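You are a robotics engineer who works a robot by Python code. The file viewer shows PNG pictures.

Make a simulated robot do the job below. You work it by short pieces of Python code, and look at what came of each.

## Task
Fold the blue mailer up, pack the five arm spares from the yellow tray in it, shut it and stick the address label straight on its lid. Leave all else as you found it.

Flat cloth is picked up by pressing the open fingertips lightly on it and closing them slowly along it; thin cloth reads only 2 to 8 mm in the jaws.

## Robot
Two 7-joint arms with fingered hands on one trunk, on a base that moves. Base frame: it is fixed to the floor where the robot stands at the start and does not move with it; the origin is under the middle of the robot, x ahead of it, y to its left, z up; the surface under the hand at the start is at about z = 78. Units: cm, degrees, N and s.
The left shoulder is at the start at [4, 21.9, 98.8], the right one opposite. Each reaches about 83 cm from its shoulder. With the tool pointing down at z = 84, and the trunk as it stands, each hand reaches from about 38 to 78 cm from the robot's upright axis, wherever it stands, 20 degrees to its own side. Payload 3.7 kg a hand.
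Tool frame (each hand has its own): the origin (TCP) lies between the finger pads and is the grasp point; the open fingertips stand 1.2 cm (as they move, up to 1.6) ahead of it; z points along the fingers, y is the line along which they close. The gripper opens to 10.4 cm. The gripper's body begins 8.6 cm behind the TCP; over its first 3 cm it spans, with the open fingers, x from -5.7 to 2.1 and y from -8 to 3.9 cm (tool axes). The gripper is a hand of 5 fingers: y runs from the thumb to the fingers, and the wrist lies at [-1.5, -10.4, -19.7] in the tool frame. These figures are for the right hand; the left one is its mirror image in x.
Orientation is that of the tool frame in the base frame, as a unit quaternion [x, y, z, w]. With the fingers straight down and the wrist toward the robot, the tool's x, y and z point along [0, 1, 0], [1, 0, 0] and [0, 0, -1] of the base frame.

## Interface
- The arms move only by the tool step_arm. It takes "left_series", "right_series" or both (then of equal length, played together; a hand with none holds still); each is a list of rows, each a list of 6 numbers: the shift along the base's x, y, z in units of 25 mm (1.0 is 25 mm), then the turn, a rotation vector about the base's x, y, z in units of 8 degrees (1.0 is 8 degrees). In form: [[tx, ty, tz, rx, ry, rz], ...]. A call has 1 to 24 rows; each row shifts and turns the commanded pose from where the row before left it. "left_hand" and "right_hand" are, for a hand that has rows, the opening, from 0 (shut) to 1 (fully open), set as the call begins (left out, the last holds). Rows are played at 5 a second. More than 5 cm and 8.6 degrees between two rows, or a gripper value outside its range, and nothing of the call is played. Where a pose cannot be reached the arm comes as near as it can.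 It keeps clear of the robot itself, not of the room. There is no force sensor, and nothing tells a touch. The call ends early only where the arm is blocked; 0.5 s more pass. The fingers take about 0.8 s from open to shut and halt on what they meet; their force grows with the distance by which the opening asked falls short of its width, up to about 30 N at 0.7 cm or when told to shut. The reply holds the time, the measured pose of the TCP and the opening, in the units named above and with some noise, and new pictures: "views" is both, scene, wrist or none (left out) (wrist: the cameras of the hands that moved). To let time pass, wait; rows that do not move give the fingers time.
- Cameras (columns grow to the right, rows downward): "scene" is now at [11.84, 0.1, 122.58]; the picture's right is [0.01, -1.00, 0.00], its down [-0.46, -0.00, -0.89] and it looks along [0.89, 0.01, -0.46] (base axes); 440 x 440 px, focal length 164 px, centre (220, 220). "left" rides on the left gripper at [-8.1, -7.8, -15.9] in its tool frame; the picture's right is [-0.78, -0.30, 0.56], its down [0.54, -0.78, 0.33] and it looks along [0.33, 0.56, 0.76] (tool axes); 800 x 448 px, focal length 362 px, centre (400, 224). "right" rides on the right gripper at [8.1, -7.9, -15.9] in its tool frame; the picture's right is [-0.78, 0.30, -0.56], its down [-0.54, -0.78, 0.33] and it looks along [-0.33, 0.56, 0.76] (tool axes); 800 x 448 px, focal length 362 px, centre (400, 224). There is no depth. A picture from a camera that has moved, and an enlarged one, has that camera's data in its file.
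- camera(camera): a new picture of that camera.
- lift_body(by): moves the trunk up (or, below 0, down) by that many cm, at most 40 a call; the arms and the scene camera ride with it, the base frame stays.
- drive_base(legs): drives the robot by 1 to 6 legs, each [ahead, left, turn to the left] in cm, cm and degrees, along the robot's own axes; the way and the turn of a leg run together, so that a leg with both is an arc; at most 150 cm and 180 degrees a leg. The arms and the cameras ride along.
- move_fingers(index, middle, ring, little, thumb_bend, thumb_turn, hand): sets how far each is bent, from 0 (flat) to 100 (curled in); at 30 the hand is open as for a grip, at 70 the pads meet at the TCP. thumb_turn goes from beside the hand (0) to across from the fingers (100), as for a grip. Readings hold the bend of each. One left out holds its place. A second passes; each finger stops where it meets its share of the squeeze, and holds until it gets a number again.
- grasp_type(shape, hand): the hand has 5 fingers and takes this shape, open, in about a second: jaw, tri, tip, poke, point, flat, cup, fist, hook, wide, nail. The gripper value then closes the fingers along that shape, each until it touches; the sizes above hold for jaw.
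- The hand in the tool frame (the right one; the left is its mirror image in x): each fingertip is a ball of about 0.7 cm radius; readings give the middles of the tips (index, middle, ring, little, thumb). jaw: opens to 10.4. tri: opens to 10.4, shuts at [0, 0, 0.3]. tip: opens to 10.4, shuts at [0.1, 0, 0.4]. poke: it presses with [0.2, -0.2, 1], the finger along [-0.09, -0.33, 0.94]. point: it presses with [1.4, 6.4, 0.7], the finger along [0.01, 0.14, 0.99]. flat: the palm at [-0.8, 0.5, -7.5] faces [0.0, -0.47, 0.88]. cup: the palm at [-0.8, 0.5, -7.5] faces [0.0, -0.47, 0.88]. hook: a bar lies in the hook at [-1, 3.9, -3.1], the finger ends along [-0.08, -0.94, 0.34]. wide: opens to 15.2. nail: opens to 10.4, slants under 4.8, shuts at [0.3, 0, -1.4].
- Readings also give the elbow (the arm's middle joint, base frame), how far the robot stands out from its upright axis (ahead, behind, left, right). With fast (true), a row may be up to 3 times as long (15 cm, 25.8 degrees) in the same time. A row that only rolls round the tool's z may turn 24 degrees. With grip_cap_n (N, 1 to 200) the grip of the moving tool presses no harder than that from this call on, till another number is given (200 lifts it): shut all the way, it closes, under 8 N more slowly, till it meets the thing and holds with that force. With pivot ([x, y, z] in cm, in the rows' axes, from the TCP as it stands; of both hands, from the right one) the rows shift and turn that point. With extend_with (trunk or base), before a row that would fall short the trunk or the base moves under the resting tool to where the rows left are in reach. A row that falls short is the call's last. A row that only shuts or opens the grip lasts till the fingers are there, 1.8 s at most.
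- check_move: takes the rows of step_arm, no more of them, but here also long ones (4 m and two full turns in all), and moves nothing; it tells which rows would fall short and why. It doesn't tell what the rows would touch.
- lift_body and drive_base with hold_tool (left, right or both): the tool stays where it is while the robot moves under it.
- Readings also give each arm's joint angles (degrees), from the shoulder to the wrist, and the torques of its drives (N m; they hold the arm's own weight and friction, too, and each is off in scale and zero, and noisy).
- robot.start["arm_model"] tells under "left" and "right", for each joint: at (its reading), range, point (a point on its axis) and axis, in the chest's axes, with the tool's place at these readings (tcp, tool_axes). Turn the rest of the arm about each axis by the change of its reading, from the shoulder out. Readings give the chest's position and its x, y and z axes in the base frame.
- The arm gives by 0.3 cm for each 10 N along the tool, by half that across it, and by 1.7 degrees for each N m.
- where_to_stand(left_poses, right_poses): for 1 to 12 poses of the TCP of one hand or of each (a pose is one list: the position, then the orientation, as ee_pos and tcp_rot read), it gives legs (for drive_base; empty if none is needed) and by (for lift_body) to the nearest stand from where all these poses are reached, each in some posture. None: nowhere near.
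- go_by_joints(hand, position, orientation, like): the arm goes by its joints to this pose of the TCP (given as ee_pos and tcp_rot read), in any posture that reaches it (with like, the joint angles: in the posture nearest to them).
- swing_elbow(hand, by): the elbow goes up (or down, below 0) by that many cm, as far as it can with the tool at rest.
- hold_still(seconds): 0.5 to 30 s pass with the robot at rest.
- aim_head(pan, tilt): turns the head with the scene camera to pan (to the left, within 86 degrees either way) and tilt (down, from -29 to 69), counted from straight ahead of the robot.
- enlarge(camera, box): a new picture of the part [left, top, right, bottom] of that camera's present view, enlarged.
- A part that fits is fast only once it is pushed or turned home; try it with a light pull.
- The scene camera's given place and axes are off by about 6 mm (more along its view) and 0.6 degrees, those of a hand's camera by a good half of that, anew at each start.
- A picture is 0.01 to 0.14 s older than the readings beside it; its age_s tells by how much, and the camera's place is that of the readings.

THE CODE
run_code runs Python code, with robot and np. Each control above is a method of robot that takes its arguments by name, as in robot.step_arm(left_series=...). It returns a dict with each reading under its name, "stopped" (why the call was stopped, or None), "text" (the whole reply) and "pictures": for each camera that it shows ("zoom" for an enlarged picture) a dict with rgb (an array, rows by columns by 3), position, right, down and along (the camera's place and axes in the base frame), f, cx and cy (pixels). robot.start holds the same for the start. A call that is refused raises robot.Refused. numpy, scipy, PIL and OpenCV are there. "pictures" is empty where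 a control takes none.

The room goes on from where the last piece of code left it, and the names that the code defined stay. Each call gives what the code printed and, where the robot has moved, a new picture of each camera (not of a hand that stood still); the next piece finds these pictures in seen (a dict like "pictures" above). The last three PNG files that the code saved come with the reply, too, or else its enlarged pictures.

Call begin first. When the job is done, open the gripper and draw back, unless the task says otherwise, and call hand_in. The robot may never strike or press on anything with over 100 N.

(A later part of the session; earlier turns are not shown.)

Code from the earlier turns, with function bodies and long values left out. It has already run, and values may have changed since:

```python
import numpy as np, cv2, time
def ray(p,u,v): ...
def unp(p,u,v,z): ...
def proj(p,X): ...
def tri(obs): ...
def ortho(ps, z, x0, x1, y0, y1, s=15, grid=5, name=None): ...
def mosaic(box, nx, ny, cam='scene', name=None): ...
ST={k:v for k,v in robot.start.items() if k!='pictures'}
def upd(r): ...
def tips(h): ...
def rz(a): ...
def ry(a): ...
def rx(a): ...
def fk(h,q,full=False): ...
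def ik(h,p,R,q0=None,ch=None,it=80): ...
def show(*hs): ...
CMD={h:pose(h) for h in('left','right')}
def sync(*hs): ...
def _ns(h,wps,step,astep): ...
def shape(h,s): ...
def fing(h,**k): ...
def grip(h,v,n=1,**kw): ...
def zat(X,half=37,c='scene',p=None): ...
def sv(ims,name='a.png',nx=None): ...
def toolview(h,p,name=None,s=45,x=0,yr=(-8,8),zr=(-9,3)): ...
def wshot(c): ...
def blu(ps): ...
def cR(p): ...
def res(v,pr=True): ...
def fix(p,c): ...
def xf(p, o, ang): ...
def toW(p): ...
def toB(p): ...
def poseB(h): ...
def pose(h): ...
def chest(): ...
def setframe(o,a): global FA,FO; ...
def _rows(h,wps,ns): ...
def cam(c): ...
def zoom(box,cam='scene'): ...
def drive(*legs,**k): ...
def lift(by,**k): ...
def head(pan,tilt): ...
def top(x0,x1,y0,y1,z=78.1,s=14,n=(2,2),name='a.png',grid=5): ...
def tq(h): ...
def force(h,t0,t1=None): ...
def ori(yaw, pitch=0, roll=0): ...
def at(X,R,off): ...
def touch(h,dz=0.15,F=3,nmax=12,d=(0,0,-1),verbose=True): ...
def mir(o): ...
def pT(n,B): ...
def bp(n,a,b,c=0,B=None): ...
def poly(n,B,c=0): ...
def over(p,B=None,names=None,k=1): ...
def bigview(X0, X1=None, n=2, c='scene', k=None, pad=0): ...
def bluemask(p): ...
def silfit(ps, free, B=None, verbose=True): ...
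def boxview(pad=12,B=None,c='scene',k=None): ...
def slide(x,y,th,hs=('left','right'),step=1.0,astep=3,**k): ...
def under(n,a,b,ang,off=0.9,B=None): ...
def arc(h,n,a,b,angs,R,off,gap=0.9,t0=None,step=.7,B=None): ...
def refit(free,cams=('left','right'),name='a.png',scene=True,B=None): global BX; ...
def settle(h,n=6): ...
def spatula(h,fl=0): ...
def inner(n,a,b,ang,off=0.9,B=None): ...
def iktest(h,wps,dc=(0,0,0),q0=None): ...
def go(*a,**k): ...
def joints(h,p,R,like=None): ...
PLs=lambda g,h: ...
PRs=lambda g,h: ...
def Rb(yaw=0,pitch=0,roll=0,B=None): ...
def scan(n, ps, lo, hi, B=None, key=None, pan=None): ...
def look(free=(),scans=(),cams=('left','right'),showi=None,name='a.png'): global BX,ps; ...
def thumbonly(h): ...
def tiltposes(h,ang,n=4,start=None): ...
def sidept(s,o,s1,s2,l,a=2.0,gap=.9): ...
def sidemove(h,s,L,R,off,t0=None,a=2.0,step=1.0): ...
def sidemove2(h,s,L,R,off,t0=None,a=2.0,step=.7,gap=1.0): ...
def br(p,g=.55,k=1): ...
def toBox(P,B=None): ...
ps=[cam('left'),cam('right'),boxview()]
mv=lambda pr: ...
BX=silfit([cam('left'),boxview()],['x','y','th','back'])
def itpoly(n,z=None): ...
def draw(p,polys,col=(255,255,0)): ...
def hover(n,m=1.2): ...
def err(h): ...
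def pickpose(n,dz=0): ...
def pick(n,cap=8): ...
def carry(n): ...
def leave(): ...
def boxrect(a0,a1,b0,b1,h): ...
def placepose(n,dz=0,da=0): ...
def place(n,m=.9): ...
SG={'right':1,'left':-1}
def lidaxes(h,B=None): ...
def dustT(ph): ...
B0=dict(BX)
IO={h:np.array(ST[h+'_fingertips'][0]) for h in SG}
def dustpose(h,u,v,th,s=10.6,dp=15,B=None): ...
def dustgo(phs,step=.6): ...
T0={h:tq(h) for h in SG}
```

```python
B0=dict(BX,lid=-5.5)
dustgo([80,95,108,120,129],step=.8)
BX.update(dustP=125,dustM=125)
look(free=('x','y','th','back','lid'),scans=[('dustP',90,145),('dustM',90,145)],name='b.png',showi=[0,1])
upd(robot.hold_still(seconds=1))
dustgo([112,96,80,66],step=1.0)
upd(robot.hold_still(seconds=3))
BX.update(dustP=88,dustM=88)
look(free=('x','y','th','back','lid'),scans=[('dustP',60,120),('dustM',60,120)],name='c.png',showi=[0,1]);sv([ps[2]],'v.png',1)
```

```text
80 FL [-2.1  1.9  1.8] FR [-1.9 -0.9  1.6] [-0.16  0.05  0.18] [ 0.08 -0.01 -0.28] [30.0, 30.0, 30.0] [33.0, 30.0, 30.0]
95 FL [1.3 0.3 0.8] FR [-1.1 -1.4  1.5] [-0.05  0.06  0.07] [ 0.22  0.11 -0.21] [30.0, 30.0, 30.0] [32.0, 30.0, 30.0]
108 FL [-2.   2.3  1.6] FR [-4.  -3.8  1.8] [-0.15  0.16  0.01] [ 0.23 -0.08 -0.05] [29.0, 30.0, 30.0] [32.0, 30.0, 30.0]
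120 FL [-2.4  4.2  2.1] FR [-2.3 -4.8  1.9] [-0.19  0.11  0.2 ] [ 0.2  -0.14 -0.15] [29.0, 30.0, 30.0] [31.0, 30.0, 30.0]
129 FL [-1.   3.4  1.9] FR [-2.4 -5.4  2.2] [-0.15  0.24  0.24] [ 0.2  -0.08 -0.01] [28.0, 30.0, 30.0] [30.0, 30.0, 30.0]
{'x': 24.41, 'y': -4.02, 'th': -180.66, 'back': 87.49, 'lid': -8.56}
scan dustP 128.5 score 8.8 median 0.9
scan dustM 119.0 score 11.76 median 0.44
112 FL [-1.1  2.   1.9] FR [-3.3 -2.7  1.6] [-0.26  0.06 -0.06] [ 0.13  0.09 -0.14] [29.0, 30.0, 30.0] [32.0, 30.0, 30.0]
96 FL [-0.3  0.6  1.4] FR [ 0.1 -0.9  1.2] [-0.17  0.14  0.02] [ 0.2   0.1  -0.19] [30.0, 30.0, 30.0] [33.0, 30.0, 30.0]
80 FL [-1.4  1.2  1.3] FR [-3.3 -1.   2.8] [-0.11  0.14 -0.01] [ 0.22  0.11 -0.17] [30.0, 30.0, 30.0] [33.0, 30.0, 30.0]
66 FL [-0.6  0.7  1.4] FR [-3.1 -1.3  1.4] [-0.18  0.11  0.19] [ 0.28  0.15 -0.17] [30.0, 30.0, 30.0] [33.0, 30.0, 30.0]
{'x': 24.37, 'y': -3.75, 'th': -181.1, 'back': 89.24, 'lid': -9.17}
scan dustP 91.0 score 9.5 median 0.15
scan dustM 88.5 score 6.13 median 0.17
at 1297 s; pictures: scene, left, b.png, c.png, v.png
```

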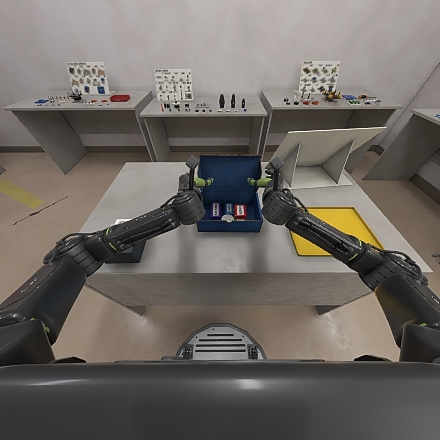

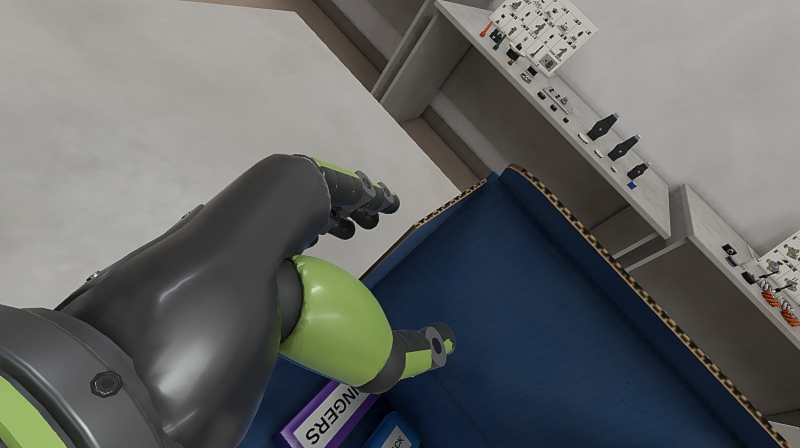

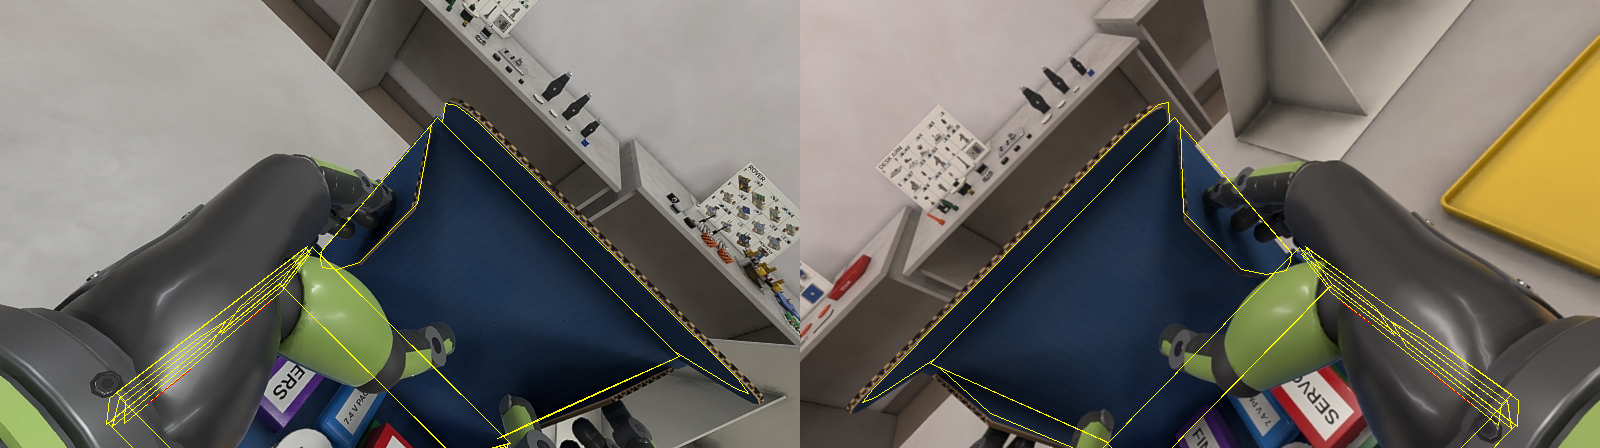

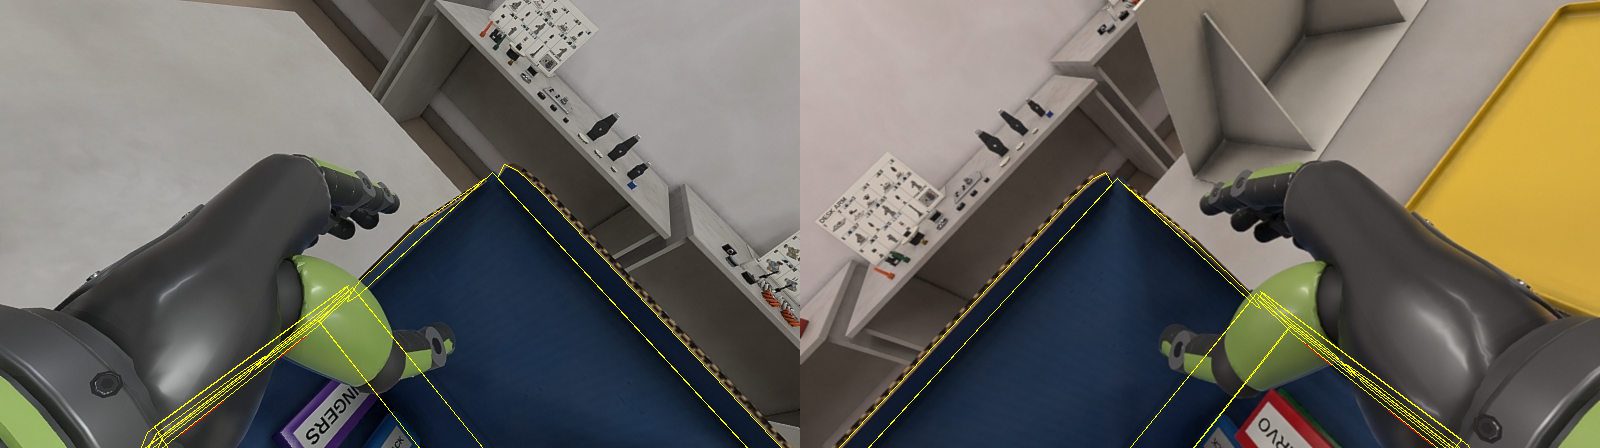

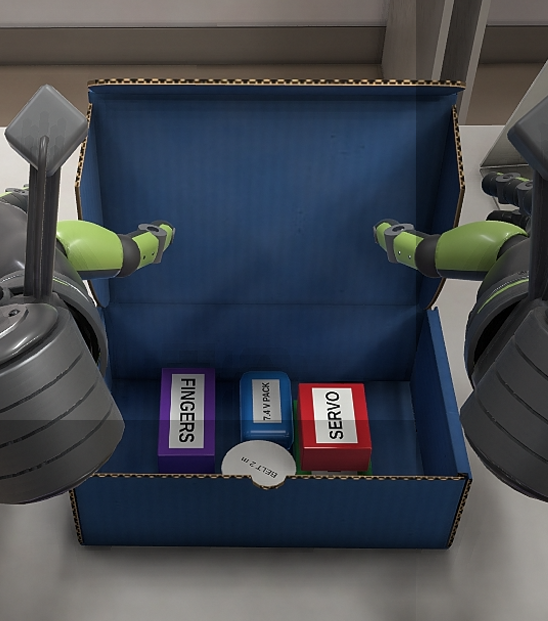

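```python
go(L=[dustpose('left',3.5,9,33),dustpose('left',12,13,40,13)],R=[dustpose('right',3.5,9,33),dustpose('right',12,13,40,13)],step=2,astep=5,quiet=True)
go(L=((16,16,99),ori(-55,10)),R=((16,-22,99),ori(45,10)),lh=1,rh=1,step=2.5,astep=7)
BX.update(dustP=89,dustM=89)
look(free=('x','y','th','back','lid','tuck'),scans=[('dustP',60,120),('dustM',60,120)],name='c.png',showi=[0,1]);sv([over(ps[2])],'v.png',1)
show()
```

```text
left at [15.84 16.09 99.12] err [-0.16  0.09  0.12] aerr [ 0.2 -0.5 -0.4] w 10.12
right at [ 16.15 -21.92  98.72] err [ 0.15  0.08 -0.28] aerr [-0.2  0.2  0.3] w 10.39
{'x': 24.42, 'y': -3.72, 'th': -181.09, 'back': 89.64, 'lid': -9.81, 'tuck': 70.05}
scan dustP 90.5 score 8.88 median 0.19
scan dustM 87.5 score 6.47 median 0.15
left p [15.84 16.09 99.12] z [ 0.11 -0.14 -0.98] y [ 0.56 -0.81  0.18] w 10.12 q [ 84  61 -75 110  96 -53  -8] elb [31.72, 37.57, 111.73]
right p [ 16.15 -21.92  98.72] z [ 0.12  0.12 -0.99] y [0.69 0.7  0.17] w 10.39 q [ 69  66 -56 112  89 -60  -3] elb [19.09, -60.27, 108.46]
at 1303 s; pictures: scene, right, left, c.png, v.png
```

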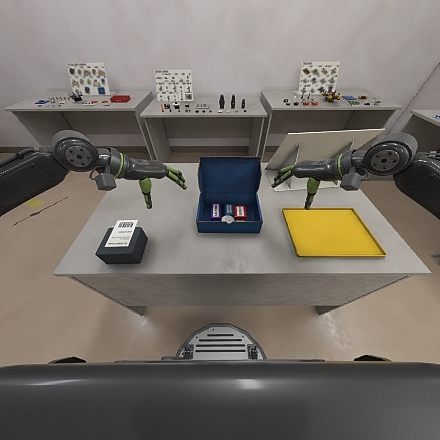

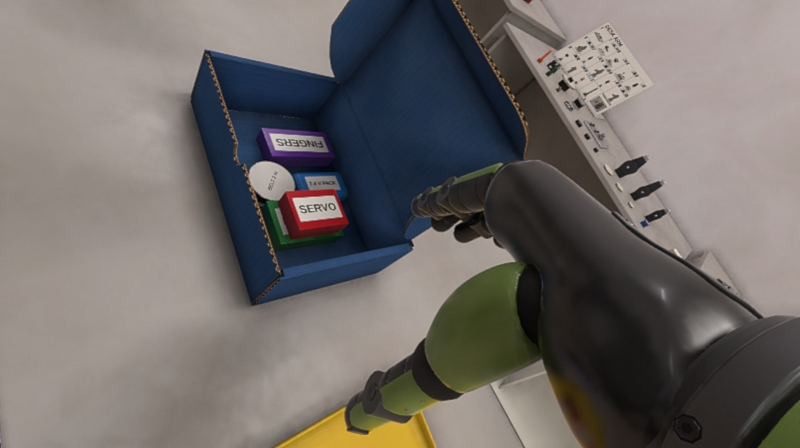

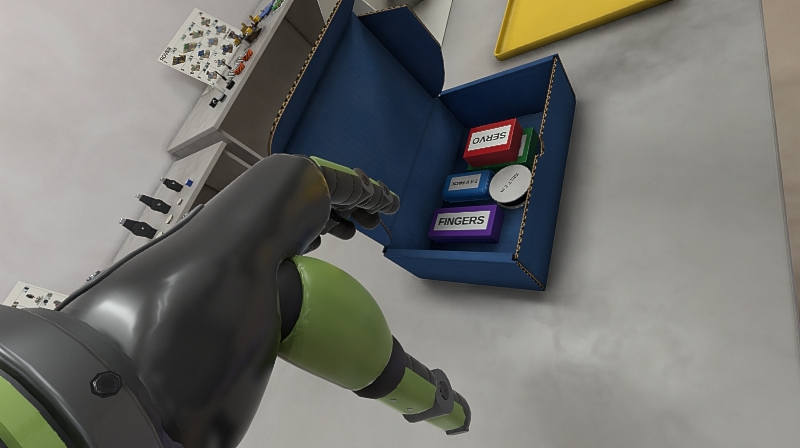

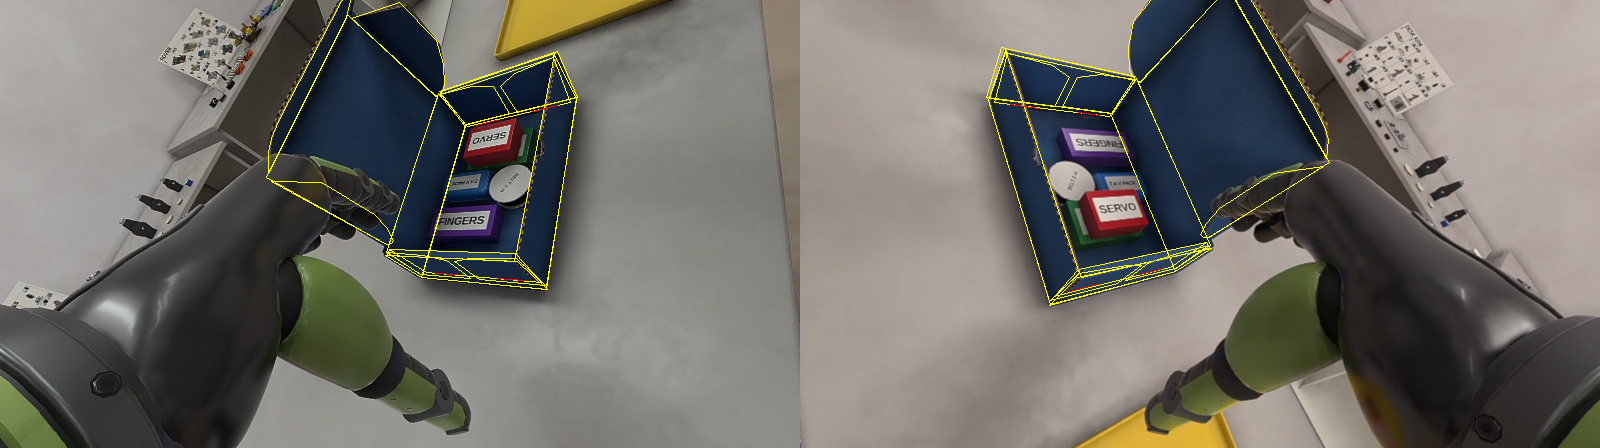

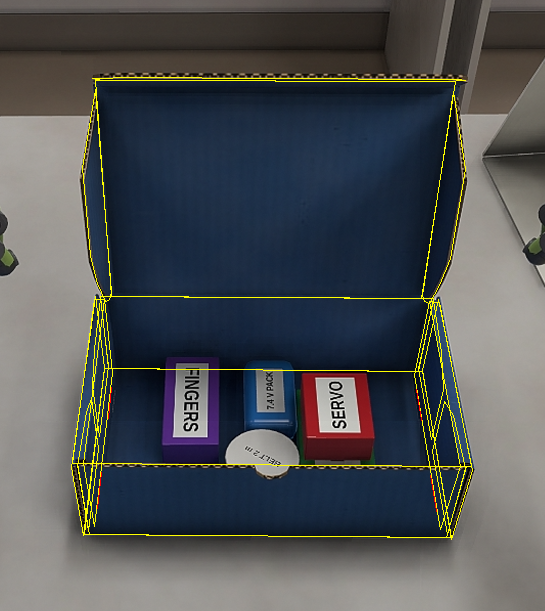

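```python
BX['tuck']=68
B0=dict(BX);MO=np.array([-1.1,5.9,.4]);RA=Rb(0,20)
def tuckpt(lid,tuck,r,b,gap=.85,B=None): return bp('tuck',-30.65-r,b,-gap,dict(B or B0,lid=lid,tuck=tuck))
def lidpt(lid,s,b,gap=.85,B=None): return bp('lid',-15.2-s,b,-gap,dict(B or B0,lid=lid))
W=[((18,-12,110),Rb(15,20)),at(tuckpt(-9.8,68,2,2.5,4),RA,MO)]+[at(tuckpt(l,76,1.8,2.5),RA,MO) for l in(-9.8,10,30,50)]
for w in W:print(w[0])
iktest('right',W)
print(go(R=W[:2],check=True))
```

```text
(18, -12, 110)
[ 29.82  -5.22 103.47]
[ 28.09  -5.19 100.53]
[ 22.34  -5.08 100.02]
[17.06 -4.98 97.57]
[12.93 -4.9  93.45]
  e 0.02 [ 90  43 -59 117  56 -86  53] elb [ -5. -42. 111.] wr [  2. -17. 125.]
  e 0.01 [ 87  21 -71  89  35 -84  63] elb [  1. -31. 109.] wr [ 13.  -6. 118.]
  e 0.00 [ 84  23 -72  95  32 -85  67] elb [  1. -32. 108.] wr [ 11.  -6. 115.]
  e 0.00 [ 83  26 -72 109  32 -93  73] elb [ -0. -34. 107.] wr [  6.  -6. 115.]
  e 0.00 [  80   27  -74  120   29 -100   80] elb [ -1. -35. 105.] wr [  0.  -6. 113.]
  e 0.01 [  75   28  -79  128   24 -104   86] elb [ -1. -35. 103.] wr [ -4.  -6. 108.]
every row is in reach
right fingertips at the last pose, as now bent (base frame): [[73.5, -20.0, 105.1], [73.4, -21.7, 105.0], [73.1, -23.3, 105.3], [72.0, -24.8, 107.1], [62.4, -19.4, 101.1]]
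None
at 1303 s; pictures: scene
```

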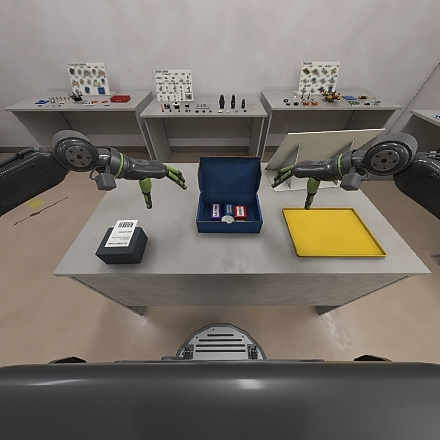

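```python
go(R=[((15,-18,108),Rb(30,15))]+W[:2]+[at(tuckpt(-9.8,68,2,2.5,1.6),RA,MO)],L=((19,17,103),ori(-65,25)),step=2,astep=6)
t0=tq('right');print([toBox(t).round(2) for t in tips('right')])
sv([over(cam('left')),over(cam('right'))],'v.png',2)
```

```text
left at [ 18.76  16.93 103.06] err [-0.24 -0.07  0.06] aerr [ 0.2 -0.2 -0.1] w 10.12
right at [ 28.62  -5.17 101.36] err [ 0.08  0.03 -0.07] aerr [0.1 0.1 0.3] w 10.39
[array([-9.88,  0.74, 24.93]), array([-9.91,  2.45, 24.84]), array([-9.8 ,  4.09, 25.18]), array([-8.92,  5.65, 26.86]), array([ 1.23,  1.4 , 21.  ])]
at 1308 s; pictures: scene, right, left, v.png
```

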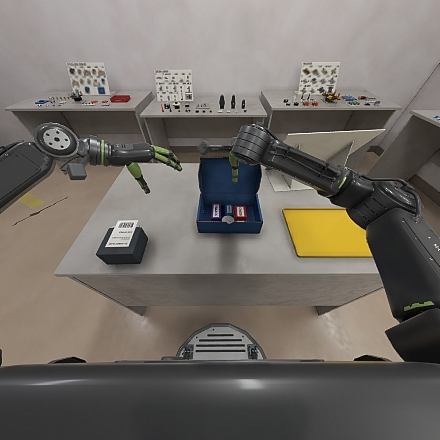

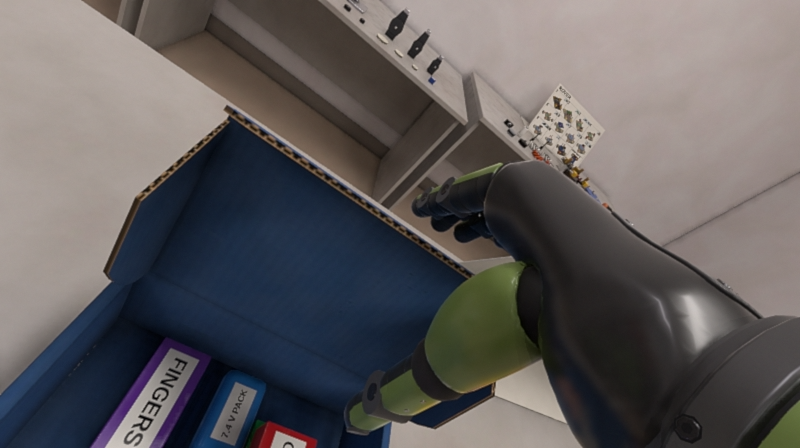

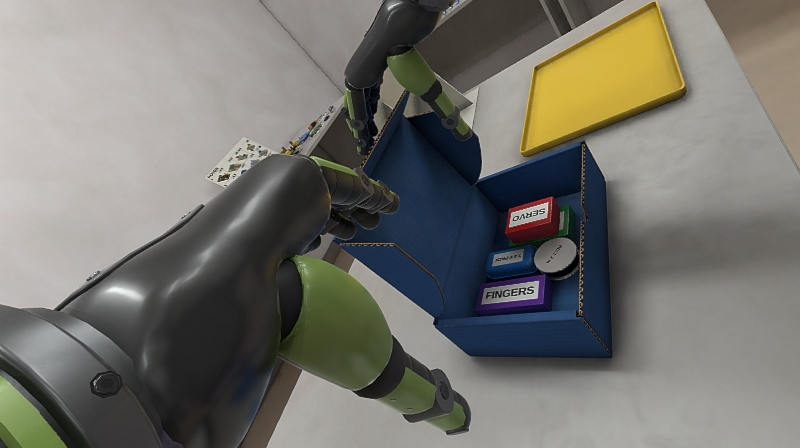

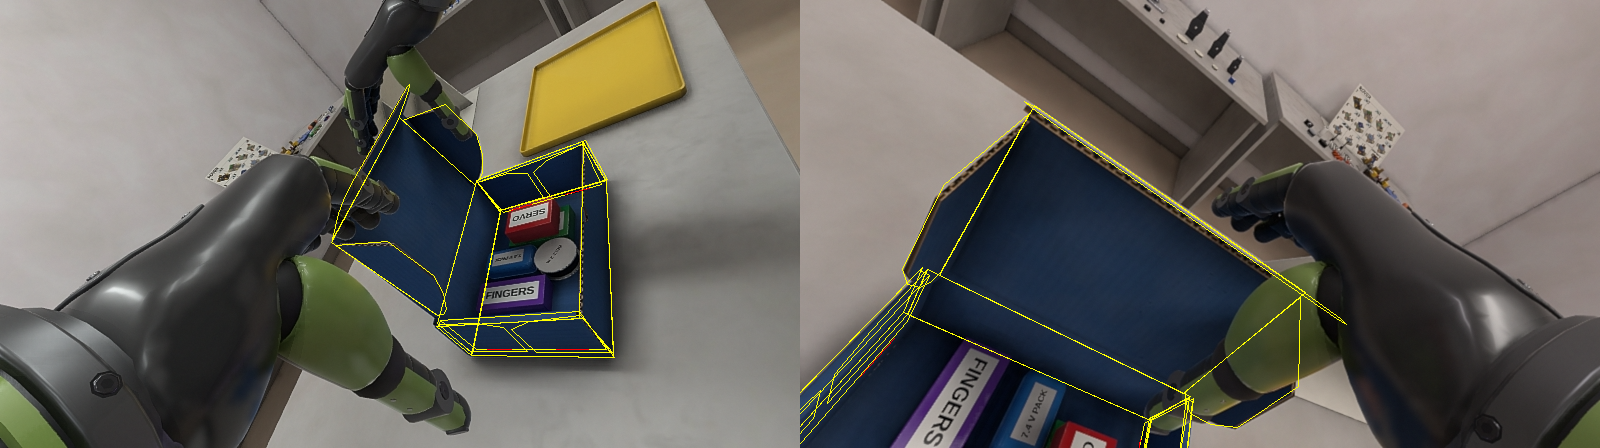

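```python
def push1(L,step=.8):
    for l,tk,r in L:
        ok=go(R=at(tuckpt(l,tk,r,2.5),RA,MO),step=step,quiet=True)
        print(l,tk,'F',force('right',t0).round(1),err('right'),ST['right_bend'][:3])
        if not ok:break
push1([(-9.8,69,2),(-5,72,1.95),(3,75,1.85),(11,76,1.75),(19,76,1.65)])
BX.update(lid=18,tuck=76)
look(free=('x','y','th','lid','tuck'),name='c.png',showi=[0,1])
sv([br(zat(bp('base',-6,-11.3,7.3),half=40,c='right')),br(zat(bp('base',-6,11.3,7.3),half=40,c='left'))],'v.png',2)
```

```text
-9.8 69 F [-2.2 -0.8  1.7] [ 0.03  0.05 -0.1 ] [30.0, 30.0, 30.0]
-5 72 F [-0.7 -0.1  2. ] [-0.04 -0.06 -0.24] [30.0, 30.0, 30.0]
3 75 F [-0.5  0.2  3.4] [-0.15 -0.02 -0.09] [30.0, 30.0, 30.0]
11 76 F [-0.3 -0.1  5.2] [ 0.08 -0.06 -0.  ] [31.0, 30.0, 30.0]
19 76 F [ 0.1 -0.3  6.6] [ 0.1   0.09 -0.  ] [31.0, 30.0, 30.0]
{'x': 24.45, 'y': -3.73, 'th': -181.05, 'lid': 20.19, 'tuck': 67.28}
at 1312 s; pictures: scene, right, c.png, v.png
```

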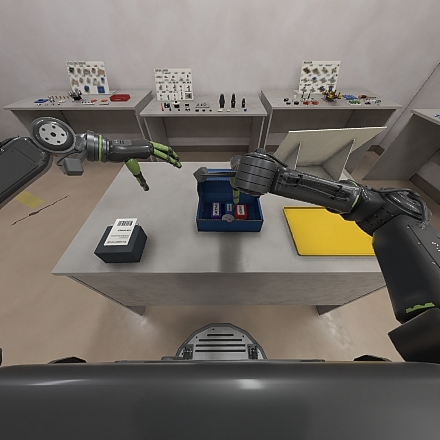

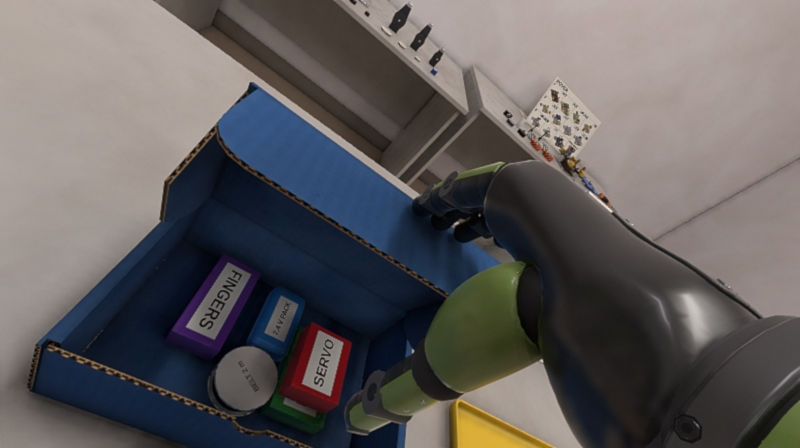

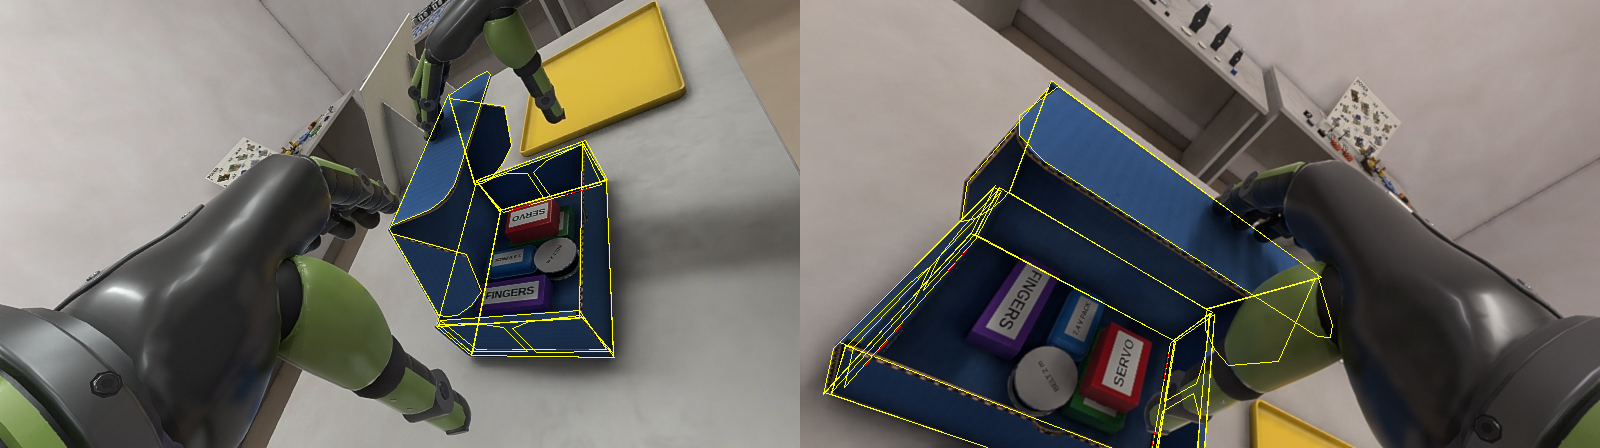

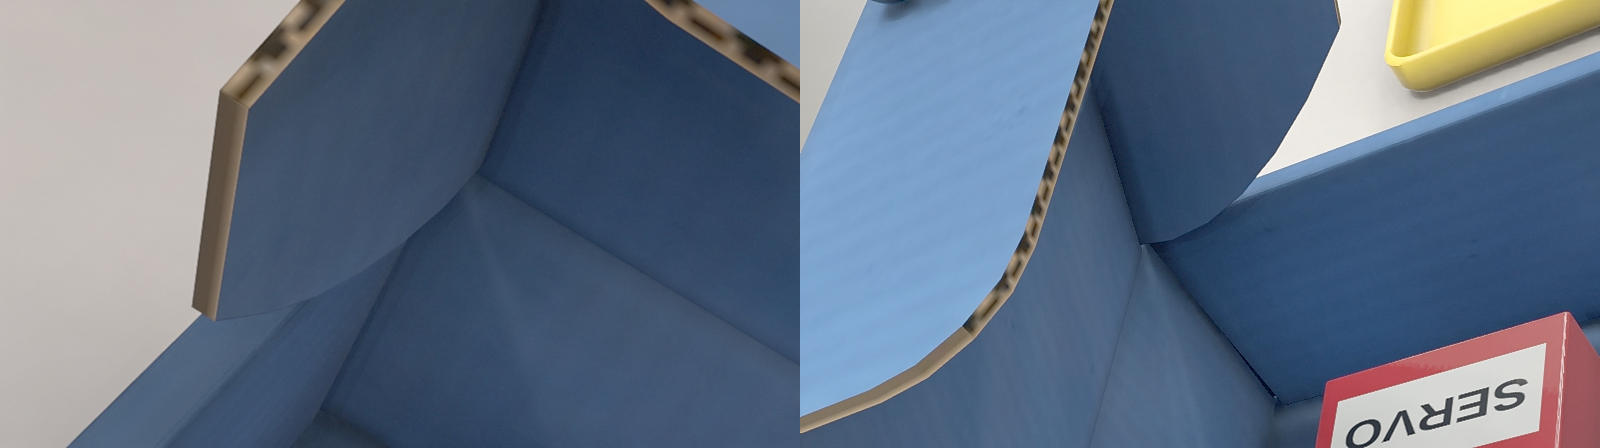

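```python
push1([(27,74,1.8),(35,73,1.9),(43,73,1.9),(50,73,1.9)])
BX.update(lid=50,tuck=70)
look(free=('x','y','th','lid','tuck'),name='c.png',showi=[0,1])
sv([br(zat(bp('base',-3,-11.3,7.3),half=70,c='right')),br(zat(bp('base',-3,11.3,7.3),half=50,c='left'))],'v.png',2)
```

```text
27 74 F [-1.3  0.1  7.2] [-0.    0.08 -0.05] [32.0, 30.0, 30.0]
35 73 F [-0.9  0.5  7.6] [ 0.02 -0.01 -0.15] [32.0, 31.0, 30.0]
43 73 F [0.9 0.2 6.8] [ 0.06  0.11 -0.23] [32.0, 30.0, 30.0]
50 73 F [0.3 0.6 7.4] [ 0.05  0.05 -0.03] [32.0, 30.0, 30.0]
{'x': 24.41, 'y': -3.76, 'th': -180.94, 'lid': 51.58, 'tuck': 70.14}
at 1317 s; pictures: scene, right, c.png, v.png
```

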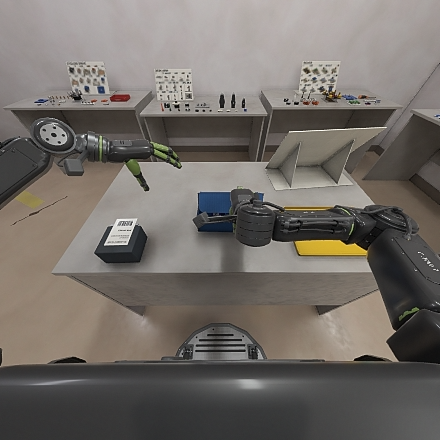

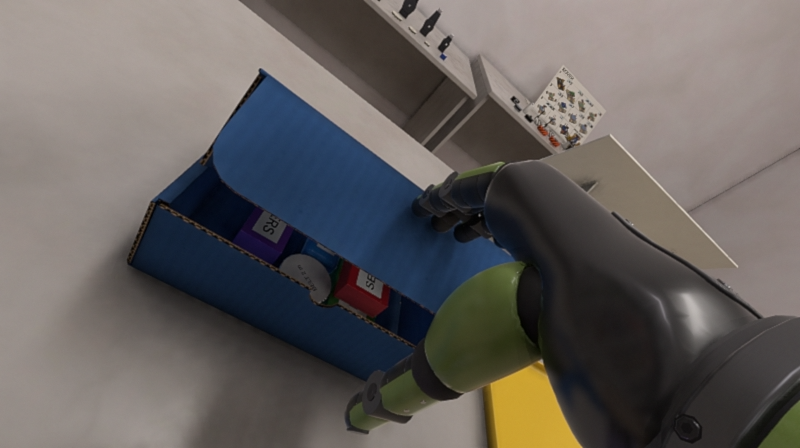

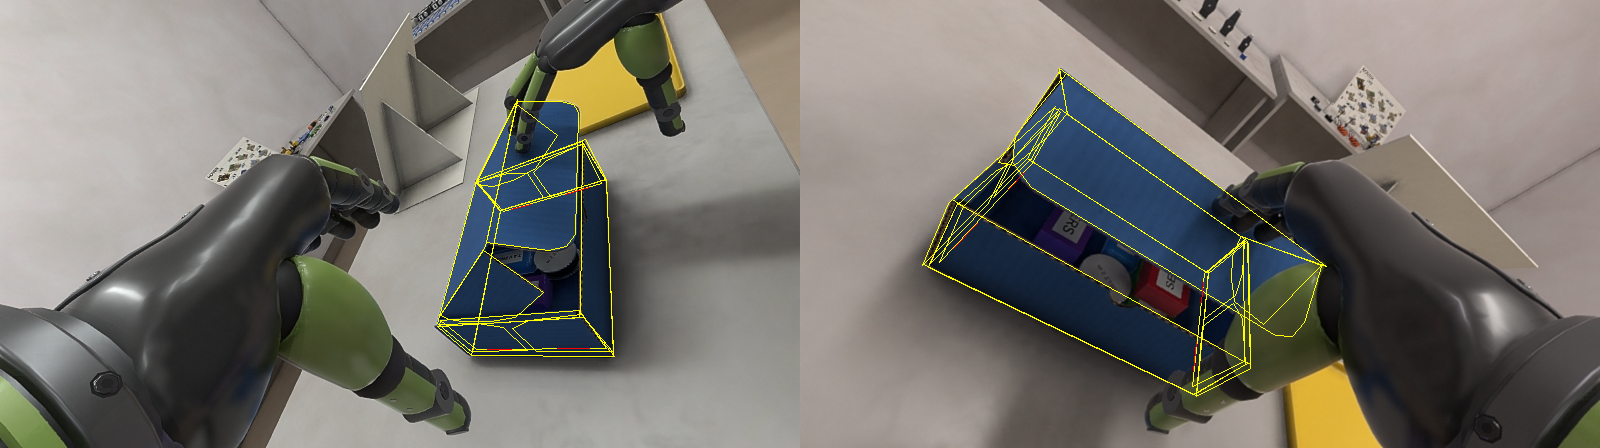

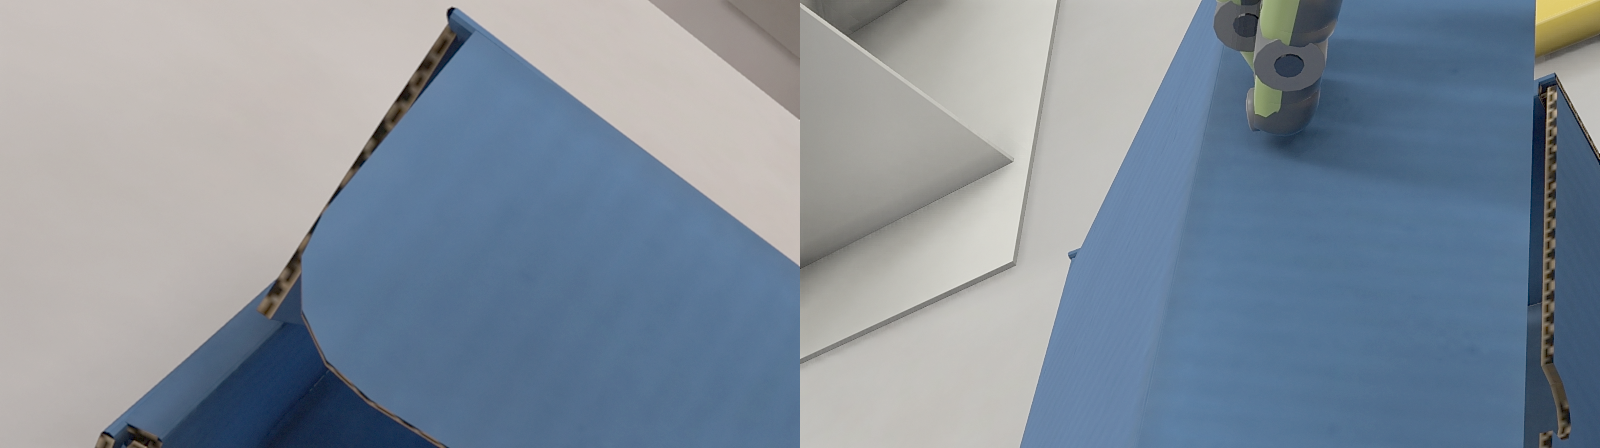

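```python
B0=dict(BX);RL=Rb(-60,0);LO=np.array(ST['left_fingertips'][0]);print(LO)
print(iktest('left',[at(lidpt(l,12,-5.5),RL,LO) for l in(51,70,90)]))
go(L=[((19,12,103),RL),at(lidpt(51.6,12,-5.5,4),RL,LO),at(lidpt(51.6,12,-5.5,1.5),RL,LO)],step=1.8,astep=5)
tl0=tq('left');eL=err('left')
p,R=at(lidpt(52.5,12,-5.5,.85),RL,LO);go(L=(p-eL,R),step=.5);print(force('left',tl0),force('right',t0))
sv([over(cam('left')),over(cam('right'))],'v.png',2)
```

```text
[-0.6   5.95  0.3 ]
  e 0.00 [ 89  35 -82  85  96 -61 -12] elb [ -2.  38. 110.] wr [ 18.  17. 114.]
  e 0.00 [ 86  38 -84  92  92 -57  -8] elb [ -3.  40. 108.] wr [ 15.  17. 110.]
  e 0.00 [ 82  39 -86  95  88 -53  -7] elb [ -4.  40. 107.] wr [ 14.  17. 106.]
[ 82.26  38.71 -85.78  94.7   88.02 -52.98  -6.75]
left at [21.47  7.17 94.54] err [-0.19 -0.07  0.11] aerr [ 0.1 -0.3 -0.1] w 10.12
left at [21.2   7.24 93.87] err [-0.12 -0.08  0.19] aerr [-0.1 -0.5 -0.1] w 10.12
[0.31 0.28 1.92] [-1.19  0.41  6.75]
at 1322 s; pictures: scene, left, v.png
```

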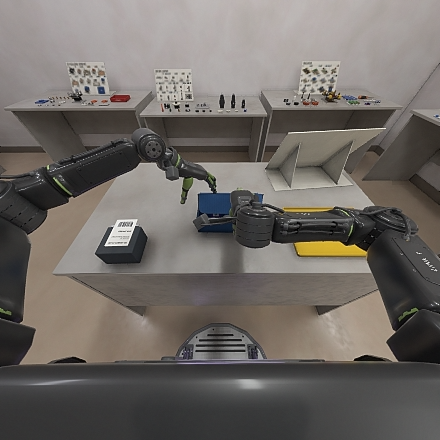

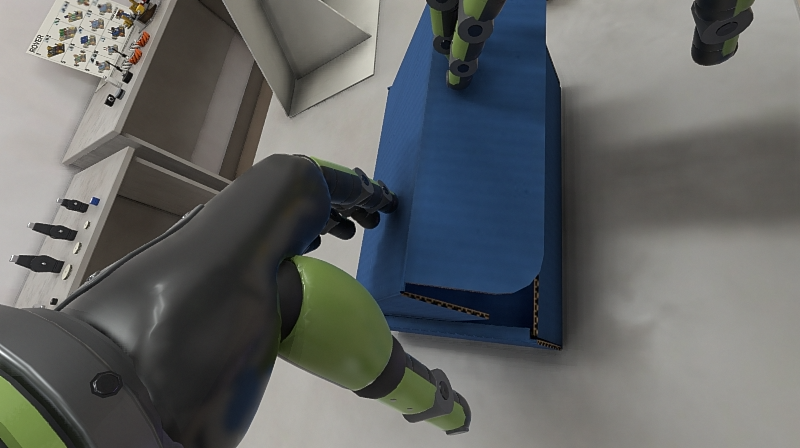

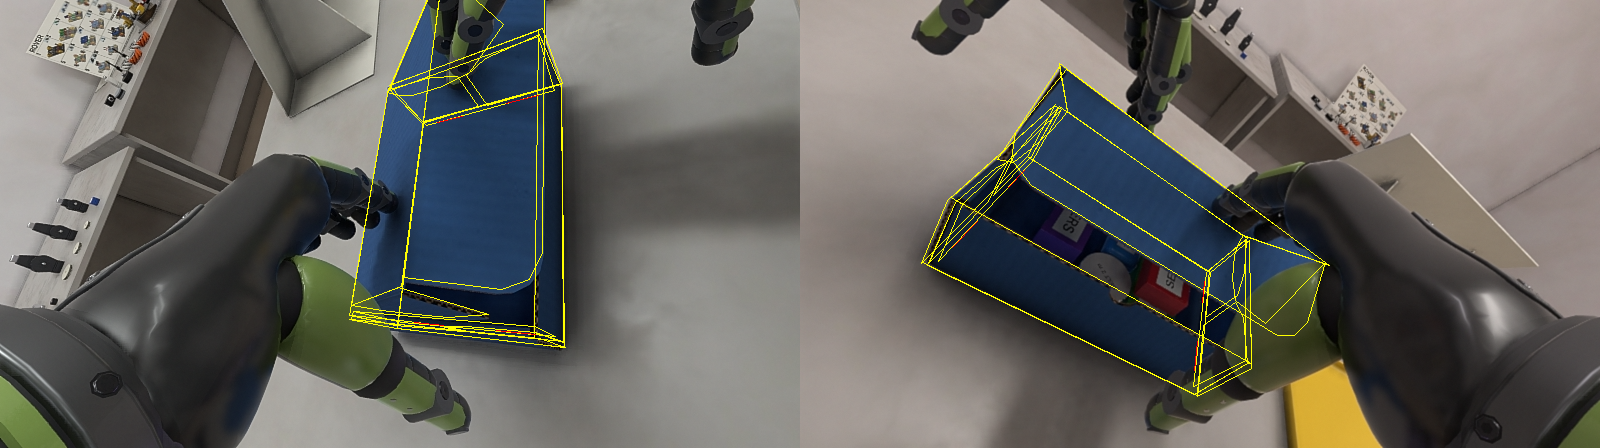

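```python
def lpose(l,s=12,b=-5.5,gap=.85):
    p,R=at(lidpt(l,s,b,gap),RL,LO);return (p-eL,R)
go(R=(CMD['right'][0]+[-.7,0,1.8],None),step=.8,quiet=True);print(force('left',tl0))
go(L=[lpose(56),lpose(60)],step=.7,quiet=True);print(force('left',tl0),ST['left_bend'])
RT=Rb(0,25);TO=np.array(ST['right_fingertips'][4])
go(R=at(tuckpt(60,70,4.7,0.3,2.4),RT,TO),step=1.0);t0=tq('right');eR=err('right')
BX.update(lid=59,tuck=68)
look(free=('x','y','th','lid'),scans=[('tuck',55,90)],name='c.png',showi=[0,1])
```

```text
[ 0.95 -0.63  1.17]
[1.22 0.39 2.19] [36.0, 30.0, 30.0, 33.0, 30.0, 97.0]
right at [19.2  -4.06 94.65] err [ 0.08 -0.09 -0.15] aerr [-0.2  0.4  0.2] w 10.09
{'x': 24.19, 'y': -3.76, 'th': -180.97, 'lid': 62.63}
scan tuck 83.0 score 0.32 median 0.04
at 1327 s; pictures: scene, right, left, c.png
```

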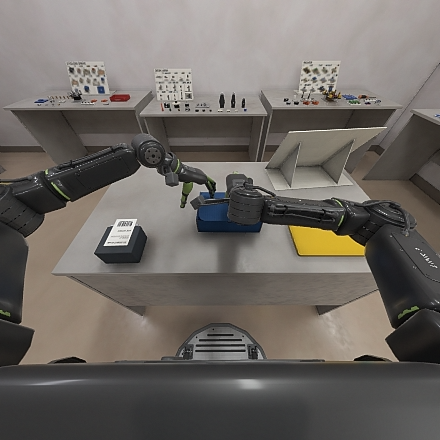

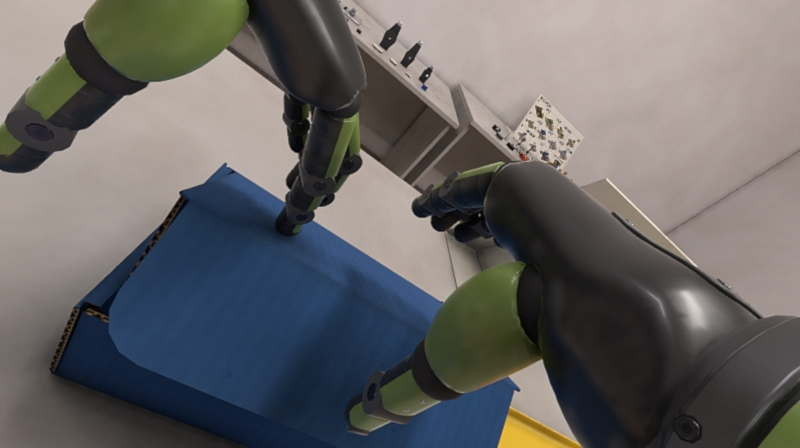

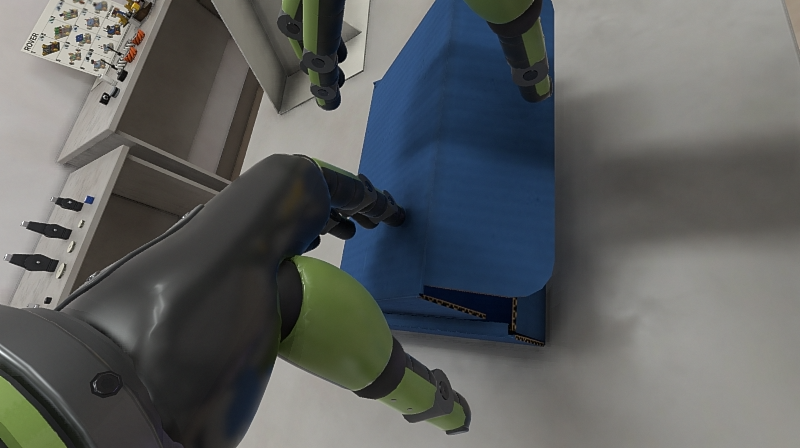

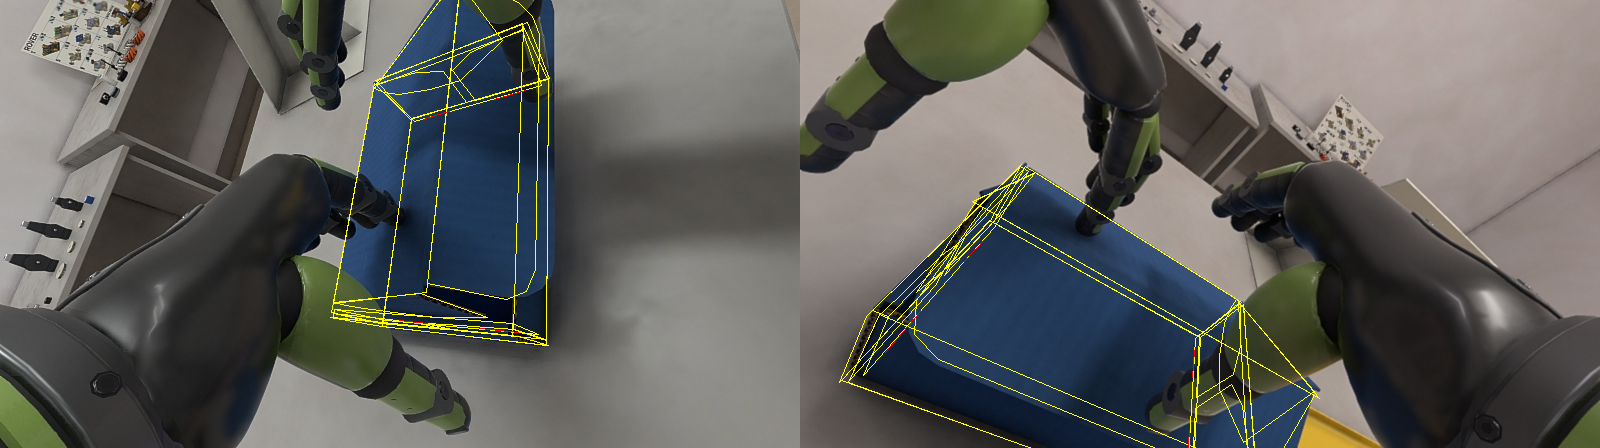

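```python
BX.update(tuck=68,lid=60)
look(free=('x','y','th','lid','tuck','back'),name='c.png',showi=[0,1])
print(tri([(ps[1],184,193),(ps[0],423,295)]), toBox(tri([(ps[1],184,193),(ps[0],423,295)])[0]),toBox(bp('lid',-30.65,-11.2)))
print([toBox(t).round(2) for t in tips('left')[:2]],toBox(tips('right')[4]).round(2))
```

```text
{'x': 24.29, 'y': -3.77, 'th': -180.79, 'lid': 62.27, 'tuck': 67.16, 'back': 90.12}
(array([18.84,  7.54, 92.99]), [0.23, 0.23]) [  5.6  -11.24  14.84] [  5.81 -11.2   14.46]
[array([ 2.26, -6.36, 13.95]), array([ 0.3 , -6.41, 14.12])] [10.35  0.37 13.85]
at 1327 s; pictures: c.png
```

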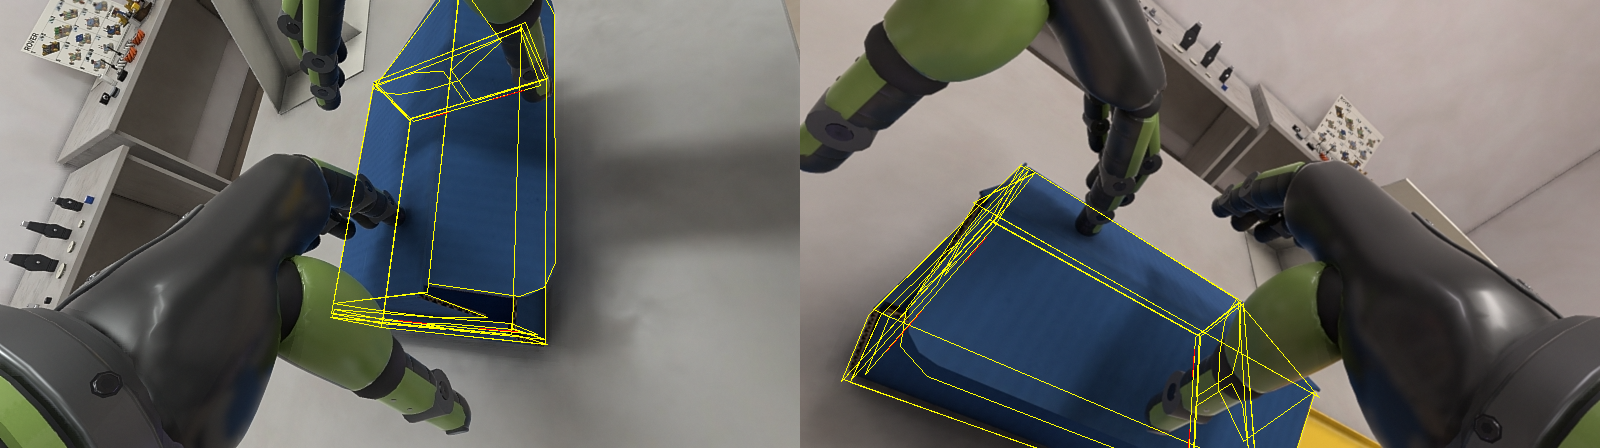

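```python
BX.update(lid=60.5,tuck=66,back=89.8);B0=dict(BX)
def rpose(l,tk,r,b=.2,gap=.85):
    p,R=at(tuckpt(l,tk,r,b,gap),RT,TO);return (p-eR,R)
def push2(L,step=.6):
    for l,tk,r in L:
        ok=go(R=rpose(l,tk,r),step=step,quiet=True)
        print(l,tk,'FR',force('right',t0).round(1),'FL',force('left',tl0).round(1),err('right'),ST['right_fingertips'][4],ST['left_bend'][0])
        if not ok:break
push2([(60.5,66,5.0),(60.5,76,4.9),(60.5,86,4.8),(60.5,95,4.7)])
BX.update(tuck=93)
ps=[cam('left'),cam('right')];sv([over(p,names=['base','front','lid','tuck']) for p in ps],'c.png',2)
sv([br(zat(bp('base',7,-9,8),half=70,c='left')),br(zat(bp('base',7,-7,8),half=90,c='right'))],'v.png',2)
```

```text
60.5 66 FR [ 1.6  0.6 -1. ] FL [-0.2  1.4  1.8] [-0.06 -0.05 -0.28] [0.0, -5.89, 0.22] 36.0
60.5 76 FR [ 1.   0.7 -0.7] FL [0.3 0.4 1.9] [-0.05 -0.01 -0.21] [0.01, -5.98, 0.13] 36.0
60.5 86 FR [-2.7 -0.8  0.2] FL [ 0.6 -0.   1.1] [-0.1   0.08 -0.24] [0.04, -6.1, 0.08] 37.0
60.5 95 FR [-1.7 -1.1 -0.7] FL [ 0.8 -0.1  1.5] [ 0.05 -0.08 -0.19] [-0.13, -5.97, 0.11] 37.0
at 1331 s; pictures: scene, right, c.png, v.png
```

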